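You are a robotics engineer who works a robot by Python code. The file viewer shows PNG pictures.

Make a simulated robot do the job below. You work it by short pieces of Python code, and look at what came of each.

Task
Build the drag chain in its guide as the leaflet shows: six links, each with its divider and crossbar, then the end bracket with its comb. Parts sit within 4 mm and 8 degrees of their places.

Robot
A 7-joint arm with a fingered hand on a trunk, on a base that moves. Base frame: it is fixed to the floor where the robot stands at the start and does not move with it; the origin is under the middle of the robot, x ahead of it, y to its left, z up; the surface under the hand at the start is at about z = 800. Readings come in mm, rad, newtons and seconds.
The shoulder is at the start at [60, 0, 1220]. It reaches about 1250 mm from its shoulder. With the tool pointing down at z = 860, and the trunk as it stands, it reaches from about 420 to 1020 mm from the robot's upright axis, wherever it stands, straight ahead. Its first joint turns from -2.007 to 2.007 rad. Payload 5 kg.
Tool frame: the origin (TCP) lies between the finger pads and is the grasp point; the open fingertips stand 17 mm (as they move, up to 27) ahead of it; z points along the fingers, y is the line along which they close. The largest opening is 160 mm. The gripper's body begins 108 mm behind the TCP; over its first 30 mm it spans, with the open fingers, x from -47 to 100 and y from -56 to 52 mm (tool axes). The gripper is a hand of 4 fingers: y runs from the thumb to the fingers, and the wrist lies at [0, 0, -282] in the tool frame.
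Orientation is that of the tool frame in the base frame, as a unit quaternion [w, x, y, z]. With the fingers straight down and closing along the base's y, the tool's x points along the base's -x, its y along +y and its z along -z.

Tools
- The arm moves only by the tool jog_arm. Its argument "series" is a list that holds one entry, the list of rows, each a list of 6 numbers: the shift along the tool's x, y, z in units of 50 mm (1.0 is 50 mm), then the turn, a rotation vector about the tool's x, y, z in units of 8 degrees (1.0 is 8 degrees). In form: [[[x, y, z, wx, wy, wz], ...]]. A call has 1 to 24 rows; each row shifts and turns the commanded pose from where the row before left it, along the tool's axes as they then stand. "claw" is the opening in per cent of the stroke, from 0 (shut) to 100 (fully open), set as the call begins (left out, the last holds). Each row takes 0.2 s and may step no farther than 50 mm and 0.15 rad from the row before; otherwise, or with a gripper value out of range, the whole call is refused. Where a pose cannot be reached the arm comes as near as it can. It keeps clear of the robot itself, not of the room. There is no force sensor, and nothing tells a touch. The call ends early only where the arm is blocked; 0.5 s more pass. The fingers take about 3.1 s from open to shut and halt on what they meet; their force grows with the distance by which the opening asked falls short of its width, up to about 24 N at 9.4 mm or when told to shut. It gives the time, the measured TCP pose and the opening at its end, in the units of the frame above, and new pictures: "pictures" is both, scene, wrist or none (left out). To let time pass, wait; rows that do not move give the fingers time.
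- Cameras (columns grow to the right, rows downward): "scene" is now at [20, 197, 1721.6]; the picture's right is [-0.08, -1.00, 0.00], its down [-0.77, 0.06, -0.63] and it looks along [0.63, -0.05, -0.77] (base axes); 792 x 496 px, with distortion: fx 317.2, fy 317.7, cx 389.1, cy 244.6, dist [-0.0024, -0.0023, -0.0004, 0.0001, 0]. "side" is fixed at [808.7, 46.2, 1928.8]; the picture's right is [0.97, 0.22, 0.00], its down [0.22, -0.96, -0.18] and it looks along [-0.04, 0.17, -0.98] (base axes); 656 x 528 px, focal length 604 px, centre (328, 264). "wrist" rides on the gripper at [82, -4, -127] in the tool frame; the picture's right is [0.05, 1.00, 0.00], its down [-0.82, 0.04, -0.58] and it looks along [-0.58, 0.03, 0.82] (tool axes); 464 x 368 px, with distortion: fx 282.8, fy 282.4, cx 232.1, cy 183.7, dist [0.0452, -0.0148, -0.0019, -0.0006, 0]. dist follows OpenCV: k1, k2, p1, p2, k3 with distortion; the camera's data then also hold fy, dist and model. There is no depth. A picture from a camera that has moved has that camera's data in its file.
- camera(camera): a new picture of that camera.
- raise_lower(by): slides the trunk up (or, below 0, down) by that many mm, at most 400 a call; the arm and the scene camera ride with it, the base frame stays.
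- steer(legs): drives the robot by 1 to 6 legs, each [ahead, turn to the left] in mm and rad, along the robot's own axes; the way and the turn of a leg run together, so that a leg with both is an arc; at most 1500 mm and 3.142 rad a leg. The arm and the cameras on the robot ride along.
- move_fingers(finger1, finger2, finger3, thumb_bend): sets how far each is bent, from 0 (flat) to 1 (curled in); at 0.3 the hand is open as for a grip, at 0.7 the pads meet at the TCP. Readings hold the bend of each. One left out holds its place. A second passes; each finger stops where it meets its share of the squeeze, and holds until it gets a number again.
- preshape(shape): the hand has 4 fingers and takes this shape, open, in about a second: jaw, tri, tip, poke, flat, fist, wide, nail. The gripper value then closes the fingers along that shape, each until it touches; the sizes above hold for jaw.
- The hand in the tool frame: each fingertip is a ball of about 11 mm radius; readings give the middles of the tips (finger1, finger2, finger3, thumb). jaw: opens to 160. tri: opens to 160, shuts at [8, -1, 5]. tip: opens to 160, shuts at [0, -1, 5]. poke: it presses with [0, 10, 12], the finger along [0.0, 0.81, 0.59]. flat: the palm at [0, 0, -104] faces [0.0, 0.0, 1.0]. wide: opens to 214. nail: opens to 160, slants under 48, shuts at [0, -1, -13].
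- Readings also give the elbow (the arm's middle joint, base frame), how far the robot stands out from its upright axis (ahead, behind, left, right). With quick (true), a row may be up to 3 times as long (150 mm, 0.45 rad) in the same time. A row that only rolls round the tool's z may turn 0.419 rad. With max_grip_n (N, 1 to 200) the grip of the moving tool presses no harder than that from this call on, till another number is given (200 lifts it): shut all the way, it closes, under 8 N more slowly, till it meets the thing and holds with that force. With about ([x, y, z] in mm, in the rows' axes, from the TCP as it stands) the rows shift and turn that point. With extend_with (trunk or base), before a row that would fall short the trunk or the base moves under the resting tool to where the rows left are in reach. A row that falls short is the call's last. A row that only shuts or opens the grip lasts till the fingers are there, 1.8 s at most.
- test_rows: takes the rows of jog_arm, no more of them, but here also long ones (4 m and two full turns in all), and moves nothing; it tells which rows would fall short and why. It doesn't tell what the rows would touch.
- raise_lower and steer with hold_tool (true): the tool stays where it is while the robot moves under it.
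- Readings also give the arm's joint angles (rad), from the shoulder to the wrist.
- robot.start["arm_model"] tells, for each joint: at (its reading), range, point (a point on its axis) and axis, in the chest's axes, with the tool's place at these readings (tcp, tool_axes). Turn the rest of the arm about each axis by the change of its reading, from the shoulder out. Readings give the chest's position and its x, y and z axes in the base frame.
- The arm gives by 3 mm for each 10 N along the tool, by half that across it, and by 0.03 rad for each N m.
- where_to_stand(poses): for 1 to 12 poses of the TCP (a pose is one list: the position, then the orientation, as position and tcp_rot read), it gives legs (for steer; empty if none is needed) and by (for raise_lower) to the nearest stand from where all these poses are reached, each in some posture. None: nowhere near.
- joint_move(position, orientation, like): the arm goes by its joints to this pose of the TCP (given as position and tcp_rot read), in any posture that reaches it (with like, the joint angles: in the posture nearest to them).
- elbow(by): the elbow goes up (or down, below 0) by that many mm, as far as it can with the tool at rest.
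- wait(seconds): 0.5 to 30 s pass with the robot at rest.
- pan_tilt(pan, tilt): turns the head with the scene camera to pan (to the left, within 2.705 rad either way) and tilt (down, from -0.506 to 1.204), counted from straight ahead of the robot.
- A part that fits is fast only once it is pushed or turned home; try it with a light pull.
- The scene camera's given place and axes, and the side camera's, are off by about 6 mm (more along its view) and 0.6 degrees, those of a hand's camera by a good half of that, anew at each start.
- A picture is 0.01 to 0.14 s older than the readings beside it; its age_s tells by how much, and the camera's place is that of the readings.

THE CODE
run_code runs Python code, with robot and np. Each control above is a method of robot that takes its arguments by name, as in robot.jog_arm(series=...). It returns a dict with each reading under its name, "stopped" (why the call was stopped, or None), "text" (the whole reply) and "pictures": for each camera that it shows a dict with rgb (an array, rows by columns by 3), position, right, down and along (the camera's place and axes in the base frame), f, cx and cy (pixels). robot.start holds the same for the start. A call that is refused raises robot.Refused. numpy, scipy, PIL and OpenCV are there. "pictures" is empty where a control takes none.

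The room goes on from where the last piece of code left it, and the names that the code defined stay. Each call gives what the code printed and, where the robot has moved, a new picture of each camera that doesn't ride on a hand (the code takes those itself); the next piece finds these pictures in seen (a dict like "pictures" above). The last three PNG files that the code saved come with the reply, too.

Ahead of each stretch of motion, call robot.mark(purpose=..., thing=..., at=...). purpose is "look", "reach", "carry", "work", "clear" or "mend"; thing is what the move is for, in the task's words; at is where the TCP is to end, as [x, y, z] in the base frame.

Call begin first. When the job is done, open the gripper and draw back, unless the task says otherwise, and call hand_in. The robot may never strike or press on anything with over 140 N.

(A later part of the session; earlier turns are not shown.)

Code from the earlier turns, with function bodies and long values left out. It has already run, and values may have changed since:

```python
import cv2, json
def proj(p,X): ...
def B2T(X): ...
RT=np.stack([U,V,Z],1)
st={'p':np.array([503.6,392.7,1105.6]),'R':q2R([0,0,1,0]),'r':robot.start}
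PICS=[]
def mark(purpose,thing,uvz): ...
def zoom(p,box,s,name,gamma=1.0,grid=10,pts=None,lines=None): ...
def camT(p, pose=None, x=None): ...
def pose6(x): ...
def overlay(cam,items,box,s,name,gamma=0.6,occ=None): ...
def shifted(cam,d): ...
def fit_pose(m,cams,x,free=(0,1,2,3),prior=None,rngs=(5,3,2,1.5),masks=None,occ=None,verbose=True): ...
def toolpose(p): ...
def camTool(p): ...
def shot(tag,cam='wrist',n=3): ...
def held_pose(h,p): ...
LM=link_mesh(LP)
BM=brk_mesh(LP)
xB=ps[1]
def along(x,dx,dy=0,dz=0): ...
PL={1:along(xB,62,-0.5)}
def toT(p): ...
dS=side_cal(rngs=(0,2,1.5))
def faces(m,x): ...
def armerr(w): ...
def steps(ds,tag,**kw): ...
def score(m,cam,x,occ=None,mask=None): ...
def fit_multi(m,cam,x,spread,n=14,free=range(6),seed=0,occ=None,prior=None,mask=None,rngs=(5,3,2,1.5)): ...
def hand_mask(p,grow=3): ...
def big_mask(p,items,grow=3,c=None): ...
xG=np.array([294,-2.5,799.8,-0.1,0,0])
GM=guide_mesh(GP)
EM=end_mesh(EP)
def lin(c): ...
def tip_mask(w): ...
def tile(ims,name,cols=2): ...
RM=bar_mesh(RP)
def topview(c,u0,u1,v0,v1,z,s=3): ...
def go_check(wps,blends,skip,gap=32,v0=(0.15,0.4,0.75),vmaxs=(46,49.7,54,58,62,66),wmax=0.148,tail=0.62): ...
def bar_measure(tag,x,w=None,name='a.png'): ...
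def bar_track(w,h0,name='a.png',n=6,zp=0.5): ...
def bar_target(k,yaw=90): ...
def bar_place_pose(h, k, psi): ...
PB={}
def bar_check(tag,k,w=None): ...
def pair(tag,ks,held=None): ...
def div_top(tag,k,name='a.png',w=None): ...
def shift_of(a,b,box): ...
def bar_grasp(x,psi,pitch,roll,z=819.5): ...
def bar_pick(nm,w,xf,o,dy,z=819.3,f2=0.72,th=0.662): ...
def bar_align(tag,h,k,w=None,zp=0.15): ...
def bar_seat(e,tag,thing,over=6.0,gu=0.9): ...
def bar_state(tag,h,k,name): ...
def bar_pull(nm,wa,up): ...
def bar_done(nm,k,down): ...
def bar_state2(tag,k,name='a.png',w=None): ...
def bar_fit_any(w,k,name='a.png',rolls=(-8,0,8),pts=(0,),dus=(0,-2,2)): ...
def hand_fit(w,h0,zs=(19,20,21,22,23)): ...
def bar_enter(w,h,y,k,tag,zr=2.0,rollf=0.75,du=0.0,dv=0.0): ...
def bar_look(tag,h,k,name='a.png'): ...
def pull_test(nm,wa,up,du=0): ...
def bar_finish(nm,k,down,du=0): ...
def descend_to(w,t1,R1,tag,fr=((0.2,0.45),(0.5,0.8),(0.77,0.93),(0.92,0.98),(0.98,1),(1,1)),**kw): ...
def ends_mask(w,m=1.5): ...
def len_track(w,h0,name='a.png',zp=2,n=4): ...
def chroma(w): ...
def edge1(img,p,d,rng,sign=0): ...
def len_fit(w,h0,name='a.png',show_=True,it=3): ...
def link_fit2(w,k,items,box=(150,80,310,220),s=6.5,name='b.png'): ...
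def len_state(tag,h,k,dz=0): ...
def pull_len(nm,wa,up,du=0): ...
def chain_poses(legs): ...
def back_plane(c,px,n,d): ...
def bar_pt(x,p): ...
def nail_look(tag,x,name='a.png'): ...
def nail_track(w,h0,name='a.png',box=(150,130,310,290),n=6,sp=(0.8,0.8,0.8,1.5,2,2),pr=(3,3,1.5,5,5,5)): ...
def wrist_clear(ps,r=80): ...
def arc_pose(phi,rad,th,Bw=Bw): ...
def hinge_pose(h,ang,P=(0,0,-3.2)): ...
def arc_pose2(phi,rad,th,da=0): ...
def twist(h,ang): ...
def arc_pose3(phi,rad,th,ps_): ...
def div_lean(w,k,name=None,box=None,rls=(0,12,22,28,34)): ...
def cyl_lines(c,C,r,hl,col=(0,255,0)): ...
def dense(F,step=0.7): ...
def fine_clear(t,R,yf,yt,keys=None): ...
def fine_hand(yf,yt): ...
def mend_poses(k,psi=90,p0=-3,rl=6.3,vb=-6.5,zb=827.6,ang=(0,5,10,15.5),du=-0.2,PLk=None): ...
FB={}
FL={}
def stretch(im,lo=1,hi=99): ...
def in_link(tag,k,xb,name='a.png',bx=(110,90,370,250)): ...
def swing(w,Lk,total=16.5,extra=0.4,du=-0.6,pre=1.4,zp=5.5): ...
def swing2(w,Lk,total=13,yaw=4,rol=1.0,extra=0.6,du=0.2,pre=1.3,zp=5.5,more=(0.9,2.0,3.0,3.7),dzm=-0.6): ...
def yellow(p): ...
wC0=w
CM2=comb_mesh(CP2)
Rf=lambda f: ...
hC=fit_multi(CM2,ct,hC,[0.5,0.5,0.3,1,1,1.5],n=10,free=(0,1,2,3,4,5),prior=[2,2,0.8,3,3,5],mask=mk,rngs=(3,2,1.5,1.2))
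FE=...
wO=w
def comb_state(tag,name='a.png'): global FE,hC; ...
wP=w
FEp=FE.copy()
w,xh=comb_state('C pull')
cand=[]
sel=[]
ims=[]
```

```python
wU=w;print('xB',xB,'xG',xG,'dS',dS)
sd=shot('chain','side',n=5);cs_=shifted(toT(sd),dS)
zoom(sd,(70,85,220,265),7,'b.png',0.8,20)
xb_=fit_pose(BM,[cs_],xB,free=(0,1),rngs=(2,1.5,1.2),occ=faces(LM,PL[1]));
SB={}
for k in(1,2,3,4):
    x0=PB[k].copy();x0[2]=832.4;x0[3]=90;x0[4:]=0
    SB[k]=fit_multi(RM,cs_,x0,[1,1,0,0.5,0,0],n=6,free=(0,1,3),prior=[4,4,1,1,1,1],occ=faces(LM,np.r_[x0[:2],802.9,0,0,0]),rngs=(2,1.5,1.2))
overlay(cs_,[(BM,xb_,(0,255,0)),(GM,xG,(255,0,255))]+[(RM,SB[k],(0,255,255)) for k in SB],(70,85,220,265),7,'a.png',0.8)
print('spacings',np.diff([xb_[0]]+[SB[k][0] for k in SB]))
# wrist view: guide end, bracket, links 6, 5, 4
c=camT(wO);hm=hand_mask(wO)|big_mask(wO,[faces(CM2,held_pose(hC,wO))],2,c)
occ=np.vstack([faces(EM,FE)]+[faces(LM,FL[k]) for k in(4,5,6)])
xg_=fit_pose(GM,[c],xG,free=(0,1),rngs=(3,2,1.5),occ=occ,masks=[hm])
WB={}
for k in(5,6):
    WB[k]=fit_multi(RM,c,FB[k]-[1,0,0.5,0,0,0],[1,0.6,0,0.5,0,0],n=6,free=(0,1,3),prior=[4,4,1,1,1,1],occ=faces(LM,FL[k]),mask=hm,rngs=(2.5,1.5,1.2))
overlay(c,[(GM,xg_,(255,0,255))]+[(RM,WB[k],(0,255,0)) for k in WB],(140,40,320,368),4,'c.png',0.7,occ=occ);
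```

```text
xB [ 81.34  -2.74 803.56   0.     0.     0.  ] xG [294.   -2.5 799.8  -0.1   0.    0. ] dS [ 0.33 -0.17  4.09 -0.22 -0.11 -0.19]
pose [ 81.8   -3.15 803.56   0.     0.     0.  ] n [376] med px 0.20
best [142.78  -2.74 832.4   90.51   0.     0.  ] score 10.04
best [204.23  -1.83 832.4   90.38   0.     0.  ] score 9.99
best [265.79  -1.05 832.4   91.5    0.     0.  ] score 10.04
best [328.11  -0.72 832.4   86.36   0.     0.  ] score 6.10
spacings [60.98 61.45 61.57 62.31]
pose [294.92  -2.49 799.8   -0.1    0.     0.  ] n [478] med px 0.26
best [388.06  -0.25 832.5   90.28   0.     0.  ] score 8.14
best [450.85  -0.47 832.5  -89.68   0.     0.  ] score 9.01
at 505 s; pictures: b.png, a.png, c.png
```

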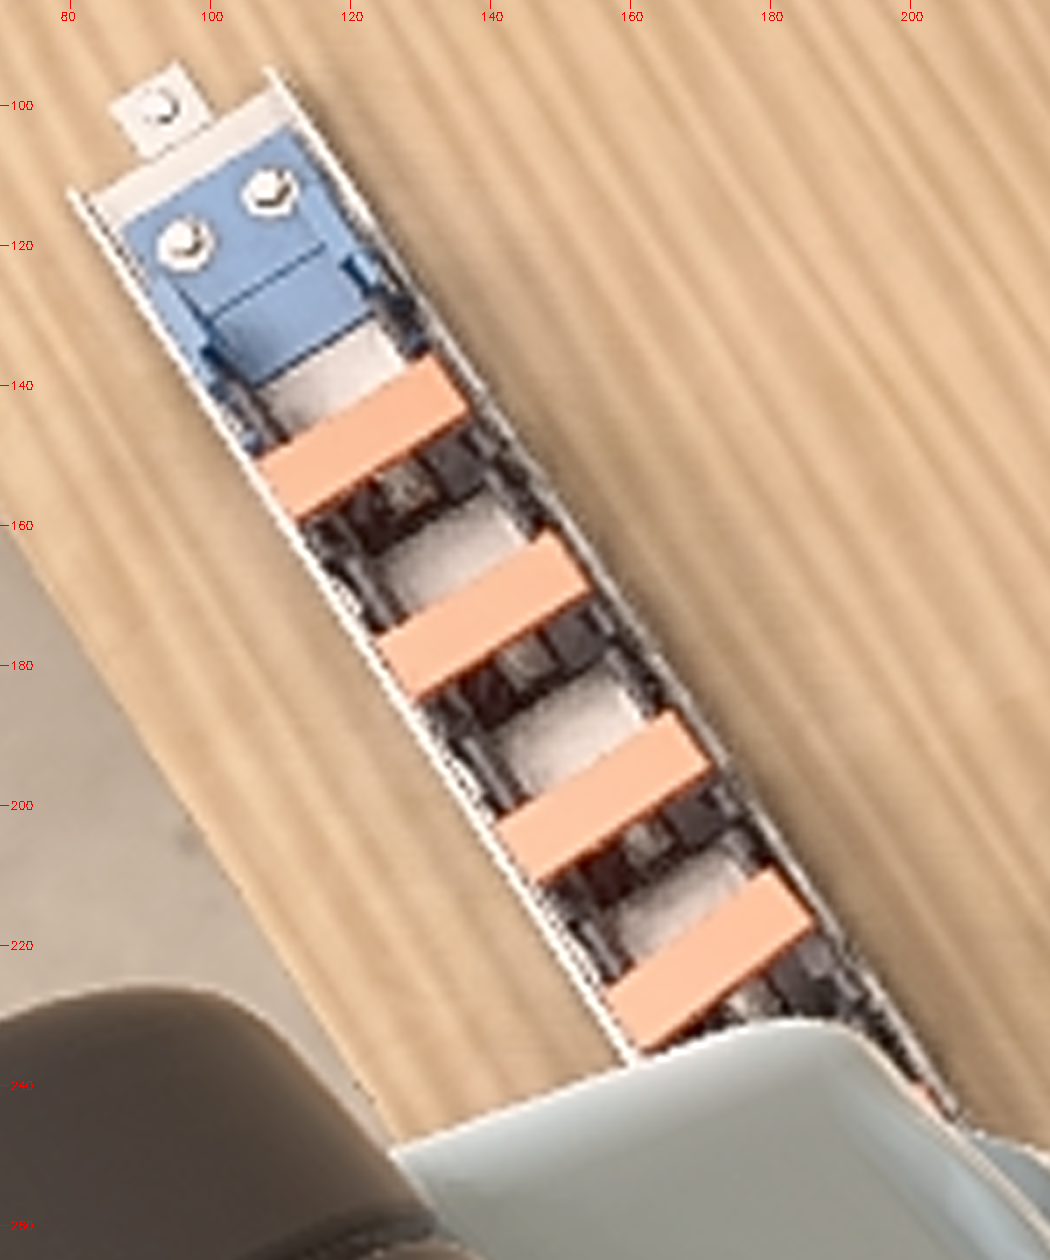

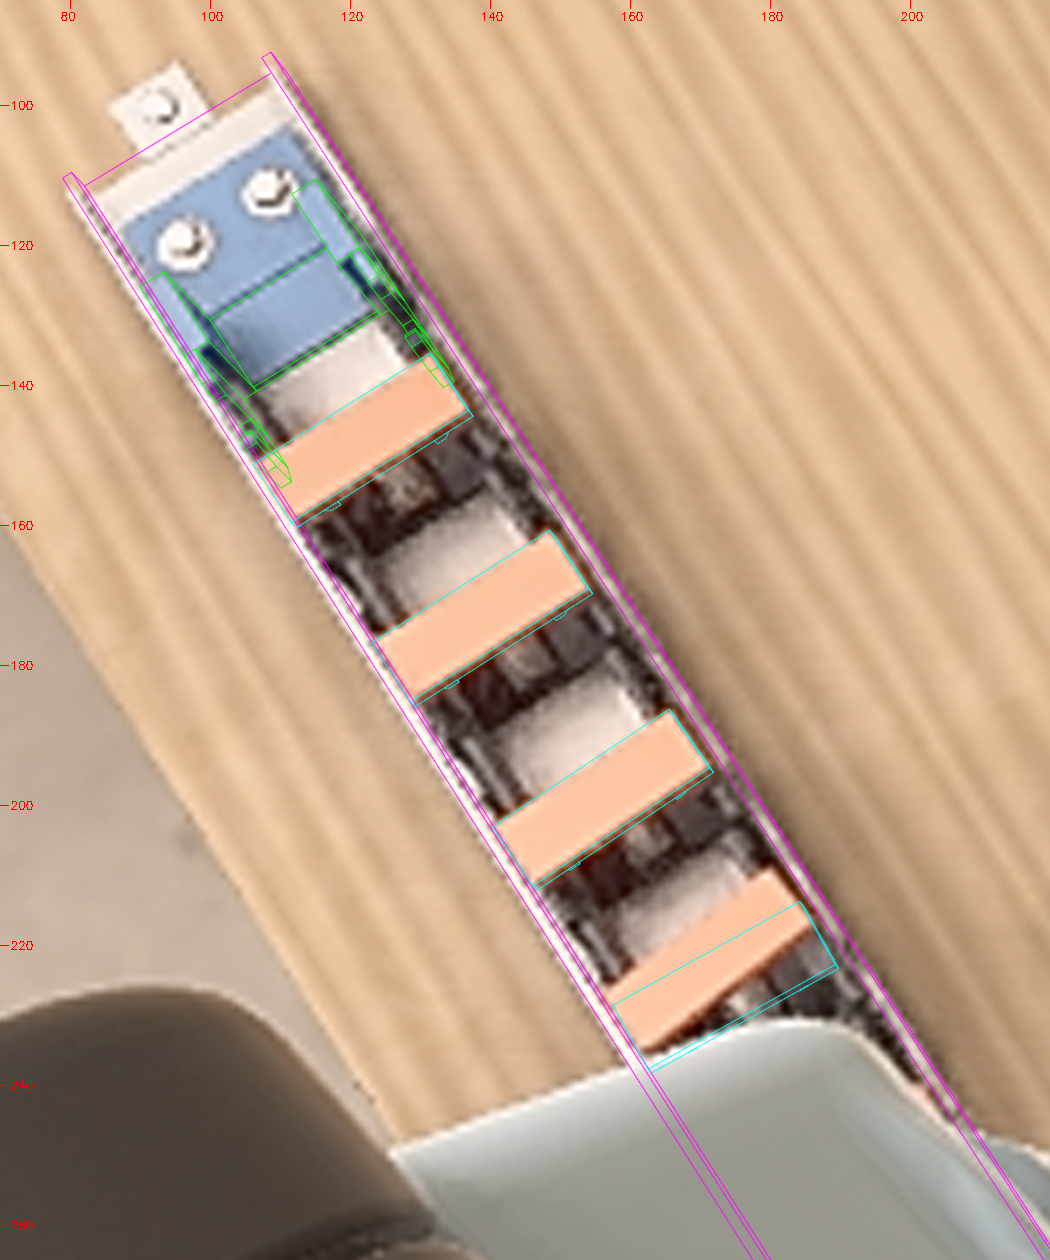

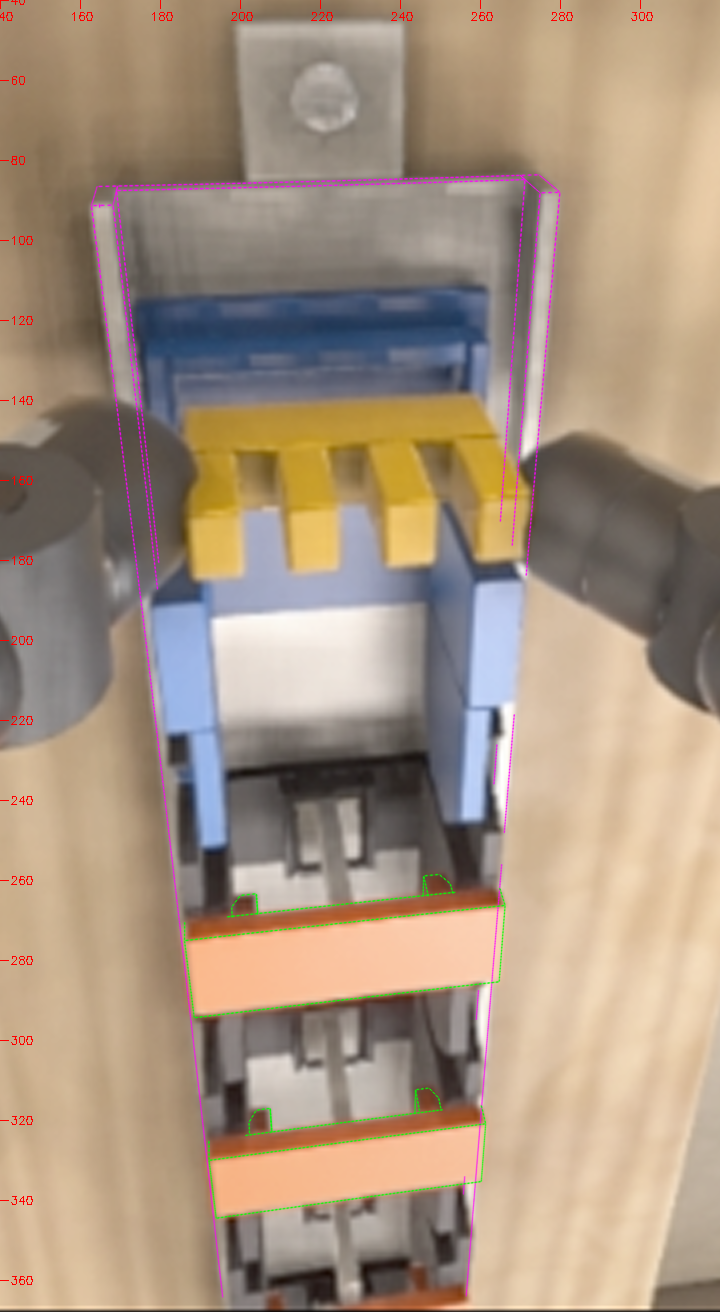

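```python
tags=['M5b hover','M5b around','M5b pinch','M5b swung','M5b further','M5b eased','M5b released','C hover']
ims=[]
for t_ in tags:
    p=[q for q in PICS if q['tag']==t_ and q['cam']=='wrist'][-1]
    b_=(0,0,170,130) if t_=='C hover' else (0,70,170,200)
    im=zoom(p,b_,3,None,0.55,0);cv2.putText(im,t_,(5,20),0,0.6,(255,0,0),2);ims.append(im)
tile(ims,'a.png',3)
x4=fit_multi(RM,cs_,np.array([321.5,-0.7,832.4,94,0,0]),[1.5,1,0,2,0,0],n=10,free=(0,1,3),prior=[4,4,1,5,1,1],rngs=(2,1.5,1.2))
c=lin(camT(wC0));x4w=fit_multi(RM,c,x4+[1,0,0.5,0,0,0],[1.5,1,0,2,0,0],n=10,free=(0,1,3),prior=[4,4,1,5,1,1],rngs=(3,2,1.5,1.2))
l4=fit_multi(LM,c,FL[4]+[1,-0.5,0,0,0,0],[1,0.7,0,0.3,0,0],n=8,free=(0,1,3),prior=[3,3,1,1,1,1],occ=np.vstack([faces(RM,x4w),faces(LM,along(FL[4],62)),faces(LM,along(FL[4],-62))]),rngs=(3,2,1.5,1.2))
overlay(camT(wC0),[(RM,x4w,(0,255,0)),(LM,l4,(0,255,255))],(0,0,170,110),8,'b.png',0.55,occ=faces(RM,x4w));
```

```text
best [319.4   -1.02 832.4   95.15   0.     0.  ] score 10.42
best [320.35  -0.97 832.9   94.72   0.     0.  ] score 7.61
best [328.46  -1.08 803.5    0.07   0.     0.  ] score 6.05
at 505 s; pictures: a.png, b.png
```

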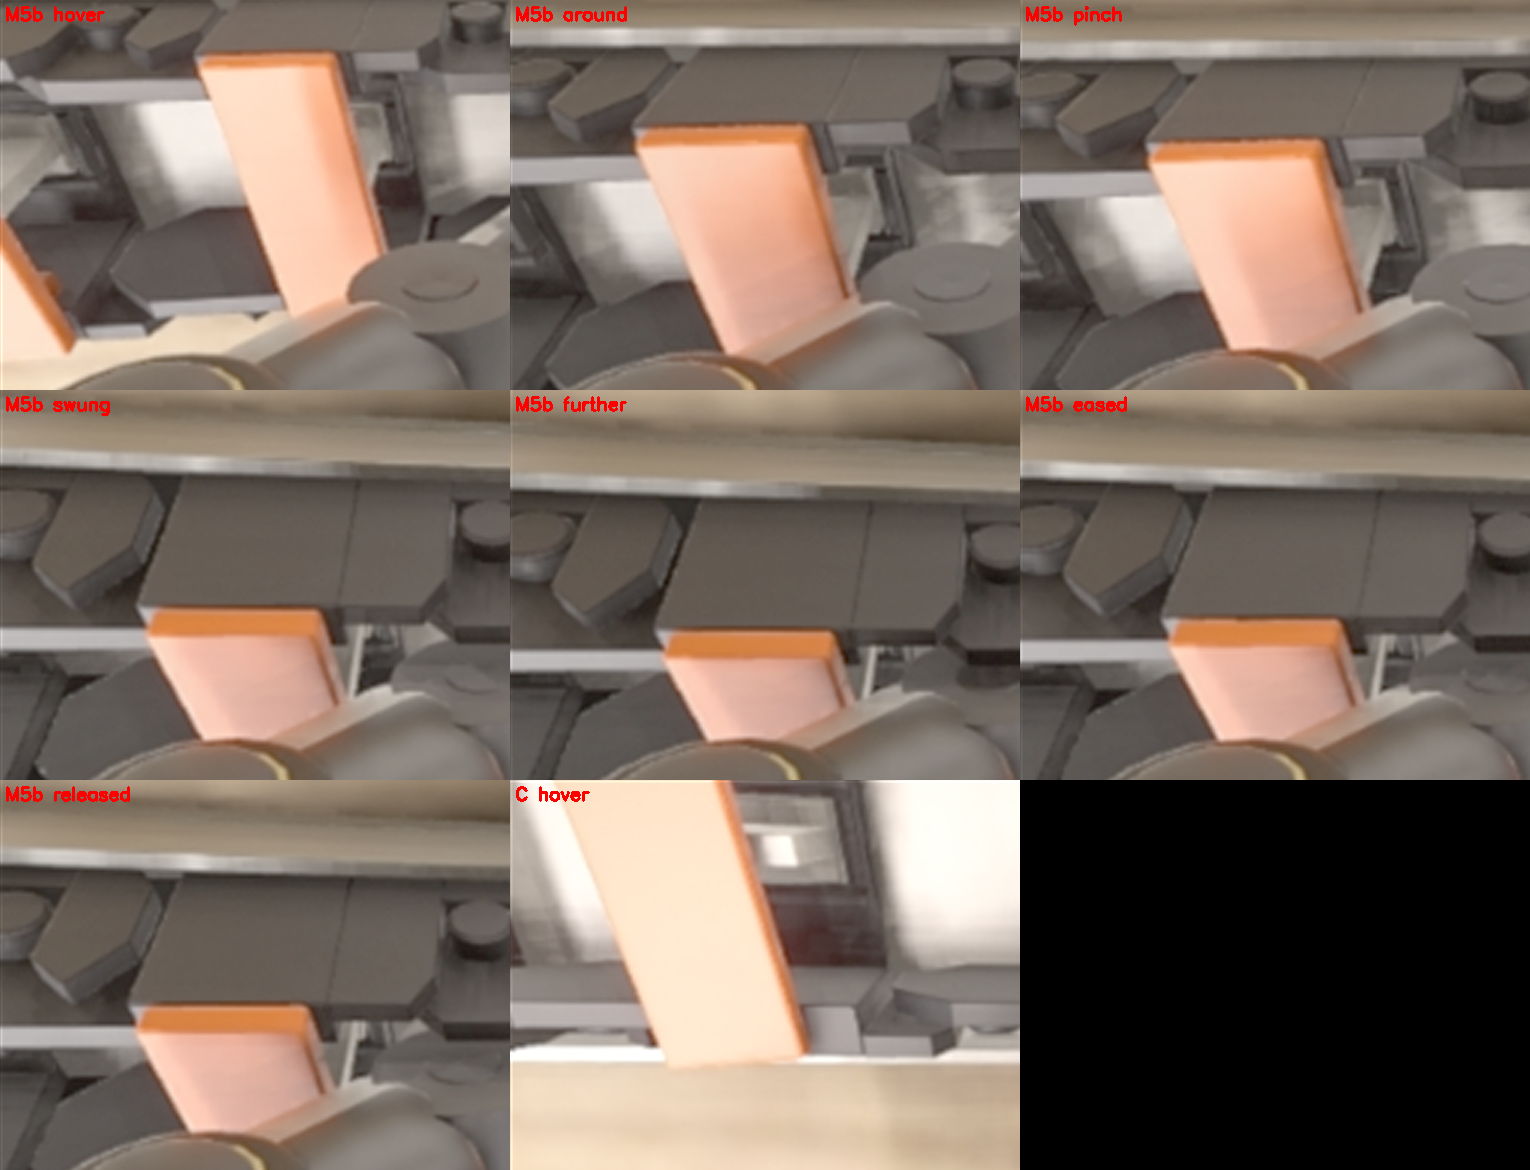

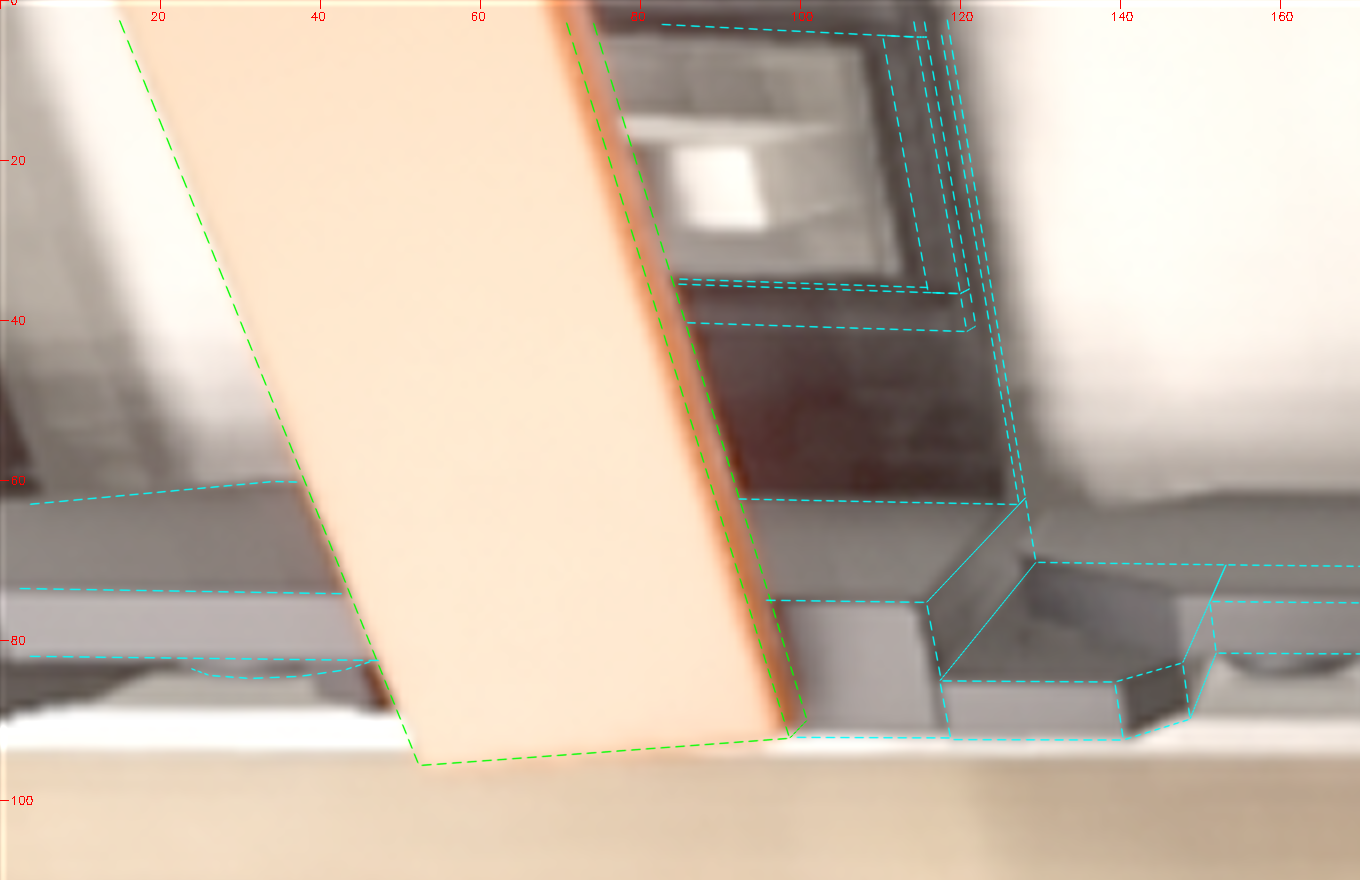

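```python
mark('work','comb',B2T(st['p'])+[-0.7,-0.4,-9.3])
steps([(-0.3,-0.2,3),(-0.7,-0.4,6),(-0.7,-0.4,6.5),(-0.7,-0.4,3.5),(-0.7,-0.4,0),(-0.7,-0.4,-3),(-0.7,-0.4,-5.5),(-0.7,-0.4,-7.5),(-0.7,-0.4,-8.8),(-0.7,-0.4,-9.3)],'C press2',max_grip_n=15)
w,xh=comb_state('C press2');print(st['r']['bend'],st['r']['fingertips']);wP2=w;FEp=FE.copy()
```

```text
[C press2] t=506.8 at [542.27   0.14 835.3 ] err [-1.53 -0.62  4.08] ang [-0.06 -0.01 -0.03] gap 39.4 stopped None
best [ -0.82  -1.48  26.39  87.65  -7.04 176.36] score 5.91
best [512.86  -1.21 803.07  -0.53   0.     0.  ] score 5.73
comb - pocket [ 0.26  0.23  6.63  0.11 -0.21  0.45] err [-0.58 -0.18  4.83] tcp [543.2   0.6 836.1]
[0.19, 0.61, 0.27, 0.6] [[29.5, 101.8, 2.1], [-0.3, 29.6, 6.4], [-30.1, 94.7, 4.1], [0.3, -31.0, 4.2]]
at 507 s; pictures: scene, side, a.png
```

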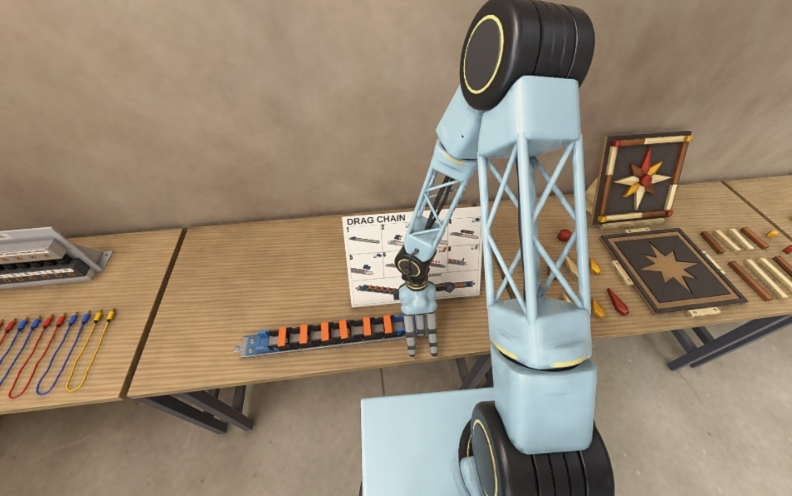

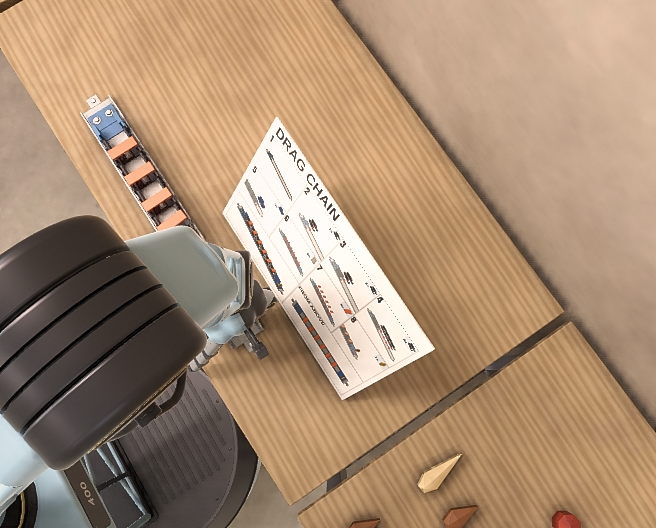

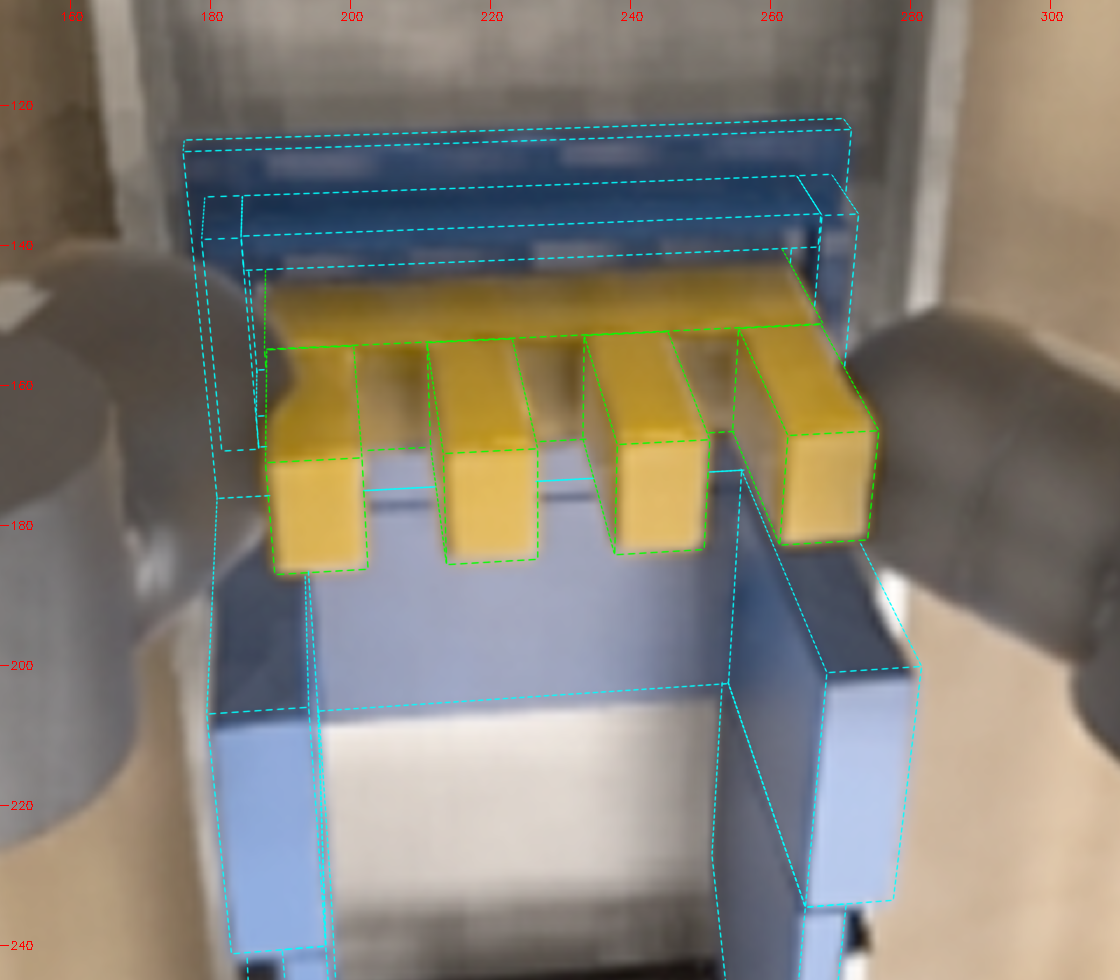

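```python
mark('work','comb',B2T(st['p'])+[0.5,0,8.8])
steps([(0.1,0,2),(0.3,0,4.5),(0.5,0,6.5),(0.5,0,8),(0.5,0,8.8)],'C pull2')
FE=FE-[0.8,0,0,0,0,0]
w,xh=comb_state('C pull2');print(FE-FEp)
tile([zoom(p,(150,100,310,290),5,None,0.7,20) for p in(wP2,w)],'b.png',2)
```

```text
[C pull2] t=508.2 at [542.41   0.13 839.5 ] err [-1.89 -0.62 -0.52] ang [-0.21  0.05 -0.04] gap 38.8 stopped None
best [ -0.47  -1.75  27.7   87.63  -6.4  177.16] score 6.10
best [511.04  -1.52 802.46  -0.67   0.     0.  ] score 6.31
comb - pocket [ 2.15  0.3   9.17  0.12 -1.01  1.19] err [-1.44 -0.5  -0.75] tcp [542.8   0.3 839.3]
[-1.83 -0.31 -0.61 -0.14  0.    0.  ]
at 508 s; pictures: scene, side, a.png, b.png
```

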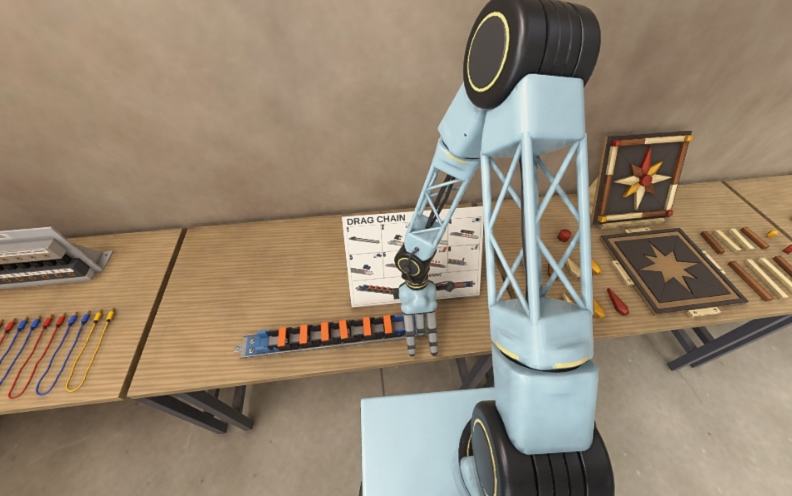

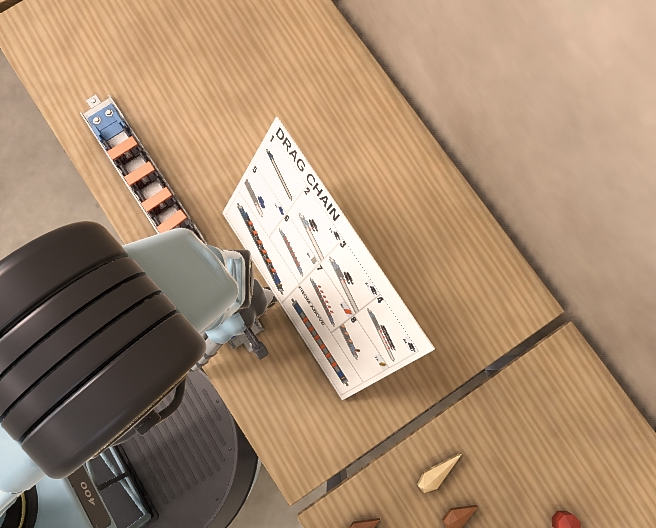

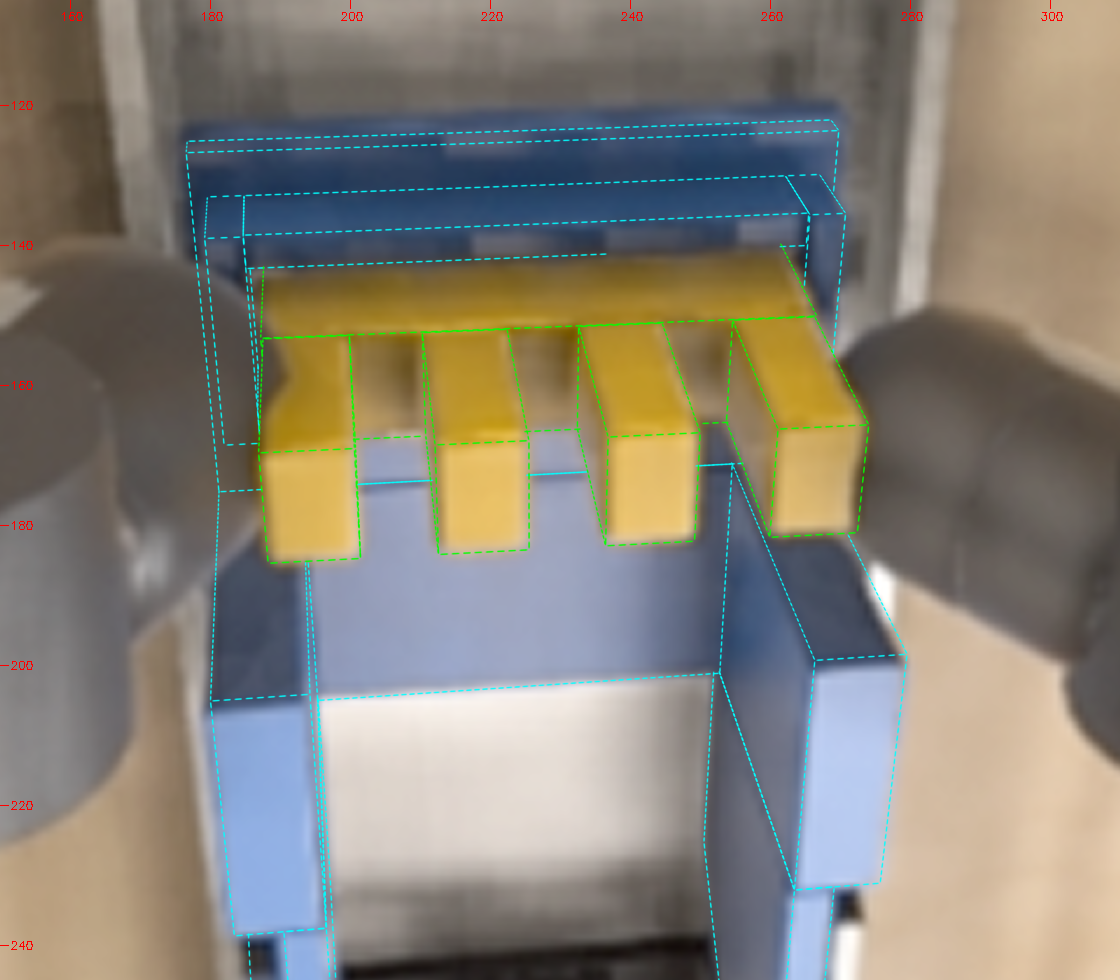

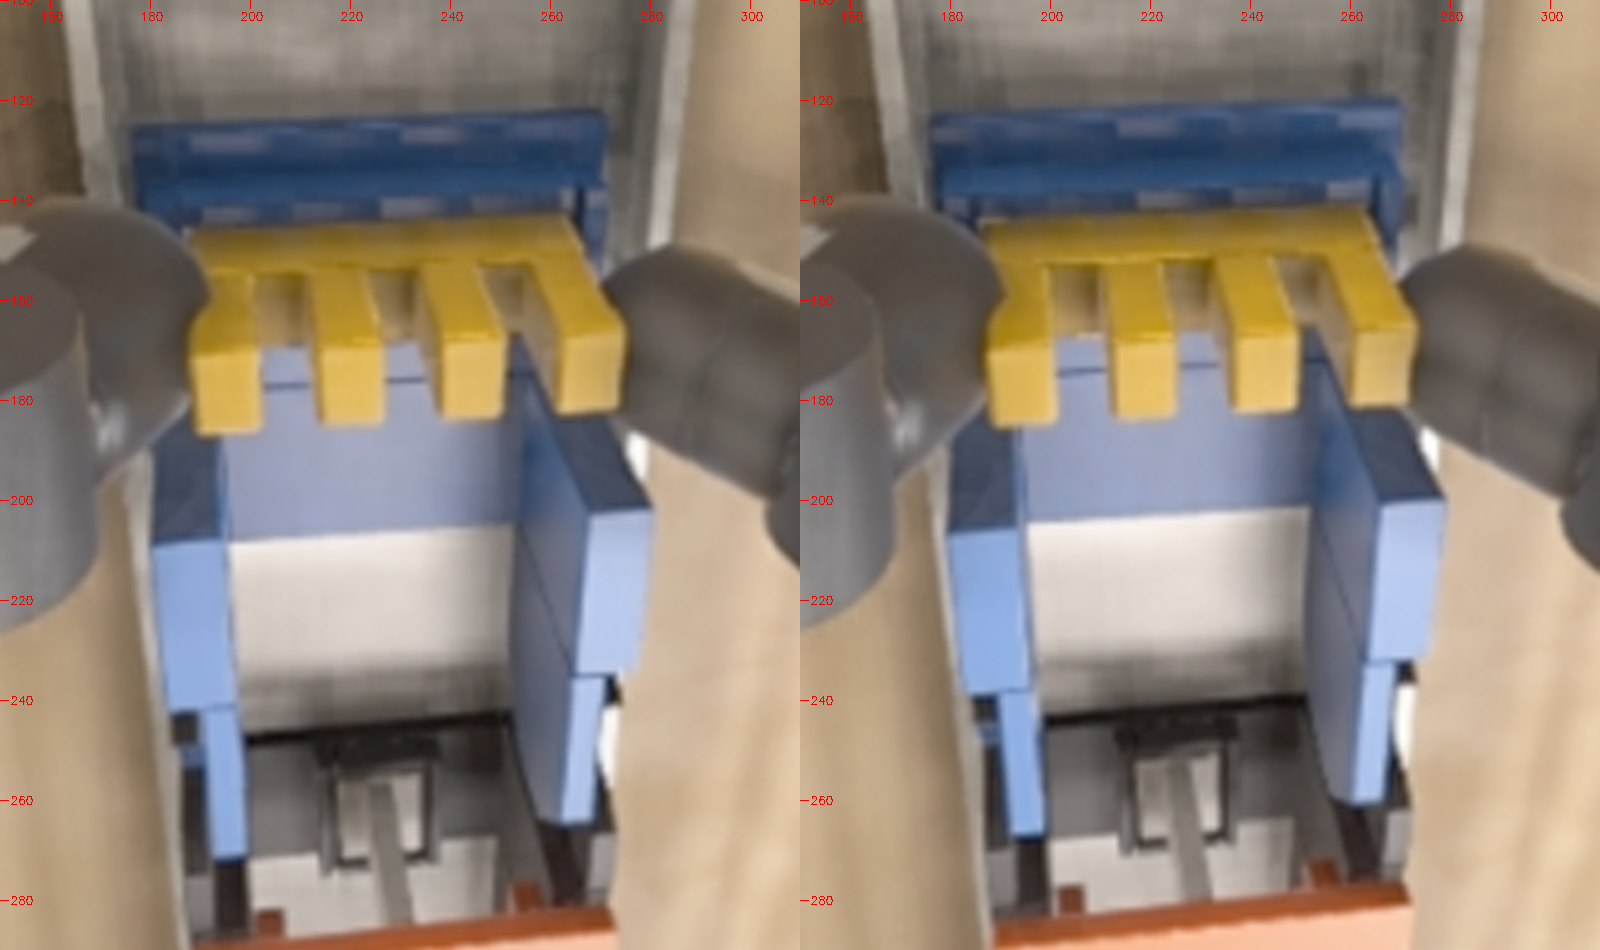

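```python
def brk_vs_guide(w,xh,FE0,name=None):
    c=camT(w);hm=hand_mask(w)|big_mask(w,[faces(CM2,xh)],1,c);best=None
    for du in(-1.5,0,1.5):
        x0=FE0.copy();x0[0]+=du;x0[2]=803.0
        y_=fit_pose(EM,[c],x0,free=(0,1,3),prior=[3,3,0.7,1,1,1],occ=faces(LM,along(x0,-62)),masks=[hm],rngs=(3,2,1.5,1.2),verbose=False);s_=score(EM,c,y_,faces(LM,along(x0,-62)),hm)
        if best is None or s_>best[0]: best=(s_,y_)
    e=best[1];occ=np.vstack([faces(EM,e)]+[faces(LM,along(e,-62*k)) for k in(1,2,3)]);best=None
    for du in(-1.5,0,1.5):
        g=fit_pose(GM,[c],xG+[0.9+du,0,0,0,0,0],free=(0,1),rngs=(3,2,1.5),occ=occ,masks=[hm],verbose=False);s_=score(GM,c,g,occ,hm)
        if best is None or s_>best[0]: best=(s_,g)
    g=best[1];tg_,Rg_=pose6(g);rel=Rg_.T@(e[:3]-tg_);print('bracket',e.round(2),'guide',g[:2].round(2),'rel',rel.round(2),'yaw %.2f'%(e[3]-g[3]))
    if name: overlay(c,[(GM,g,(255,0,255)),(EM,e,(0,255,255))],(140,60,320,290),5,name,0.7,occ=np.vstack([occ,faces(CM2,xh)]))
    return e,rel
for p in(wO,wU): brk_vs_guide(p,held_pose(hC,p),FE+[1.5,0,0,0,0,0])
FE,rel=brk_vs_guide(w,xh,FE,'a.png')
```

```text
bracket [513.65  -0.6  803.    -0.28   0.     0.  ] guide [295.02  -2.47] rel [218.63   2.26   3.2 ] yaw -0.18
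bracket [512.72  -1.5  803.    -0.69   0.     0.  ] guide [295.28  -2.72] rel [217.44   1.6    3.2 ] yaw -0.59
bracket [511.46  -1.39 803.    -0.66   0.     0.  ] guide [294.79  -2.72] rel [216.67   1.71   3.2 ] yaw -0.56
at 508 s; pictures: a.png
```

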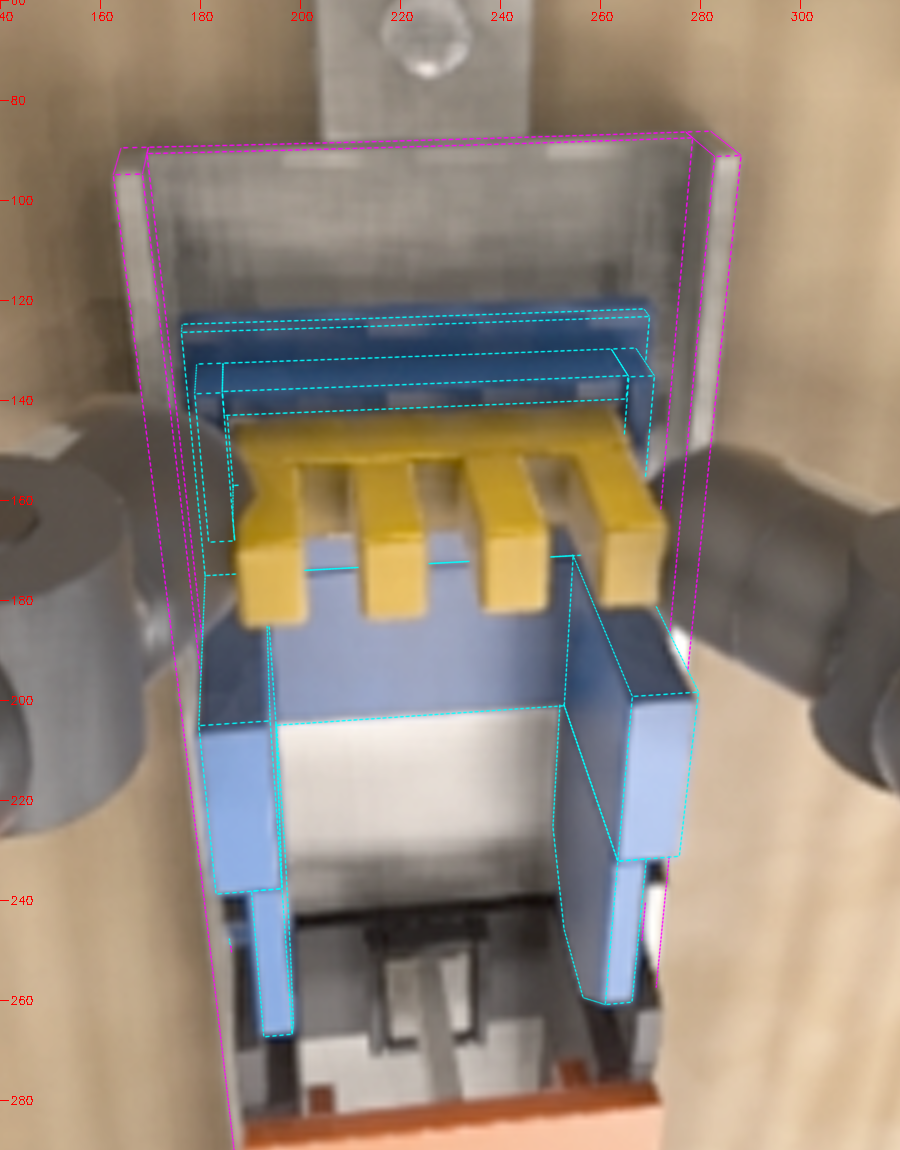

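```python
mark('work','end bracket with comb',B2T(st['p'])+[6.3,-1.8,-1.5])
steps([(0.5,-0.2,-1.2),(1.8,-0.6,-1.5),(3.4,-1.1,-1.5),(5,-1.5,-1.5),(6,-1.8,-1.5),(6.3,-1.8,-1.5)],'draw out')
w=shot('C drawn');ct=camTool(w);t,R=toolpose(w);FE=FE+[5,-1.2,0,0,0,0];occT=(faces(EM,FE)-B2T(t))@(RT.T@R)
hC=fit_multi(CM2,ct,hC,[0.5,0.5,0.5,1,1,1.5],n=8,free=(0,1,2,3,4,5),prior=[2,2,1.2,3,3,5],mask=tip_mask(w),occ=occT,rngs=(3,2,1.5,1.2));xh=held_pose(hC,w)
FE,rel=brk_vs_guide(w,xh,FE,'a.png');print('comb - pocket',(xh-along(FE,31.2)-[0,0,0,-90,0,0]).round(2),'err',armerr(w).round(2))
def side_bars(ks,guess,name='b.png'):
    sd=shot('chain','side',n=5);cs_=shifted(toT(sd),dS);xb_=fit_pose(BM,[cs_],xB,free=(0,1),rngs=(2,1.5,1.2),occ=faces(LM,PL[1]),verbose=False);out={}
    for k in ks:
        best=None
        for du in(-3,-1,1,3):
            x0=np.array(guess[k],float);x0[0]+=du
            y_=fit_pose(RM,[cs_],x0,free=(0,1,3),prior=[4,4,1,4,1,1],occ=faces(LM,np.r_[x0[:2],802.9,0,0,0]),rngs=(2,1.5,1.2),verbose=False);s_=score(RM,cs_,y_,faces(LM,np.r_[x0[:2],802.9,0,0,0]))
            if best is None or s_>best[0]: best=(s_,y_)
        out[k]=best[1];print(k,best[1][[0,1,3]].round(2),'from nominal %.1f'%(best[1][0]-xb_[0]-62.14*k),'score %.1f'%best[0])
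    overlay(cs_,[(BM,xb_,(0,255,0))]+[(RM,out[k],(0,255,255)) for k in out],(70,85,280,365),4.5,name,0.8);print('start',xb_[:2]);return out,cs_
SB[4]=x4
SB,cs_=side_bars((1,2,3,4),SB)
```

```text
[draw out] t=509.8 at [549.31  -0.79 838.1 ] err [-1.28  0.26 -0.42] ang [-0.18 -0.05  0.07] gap 38.8 stopped None
best [ -0.84  -1.64  27.98  86.65  -6.28 176.46] score 5.86
bracket [517.82  -3.34 803.    -0.5    0.     0.  ] guide [294.86  -3.1 ] rel [222.96   0.15   3.2 ] yaw -0.40
comb - pocket [ 1.92 -0.23  7.51  0.98 -1.19  0.43] err [-0.88 -0.84 -0.07]
1 [143.91  -2.73  90.57] from nominal 0.0 score 10.2
2 [205.72  -2.14  90.91] from nominal -0.3 score 10.4
3 [268.02  -1.52  92.23] from nominal -0.1 score 10.3
4 [323.23  -1.16  95.47] from nominal -7.1 score 10.5
start [81.73 -3.13]
at 510 s; pictures: scene, side, a.png, b.png
```

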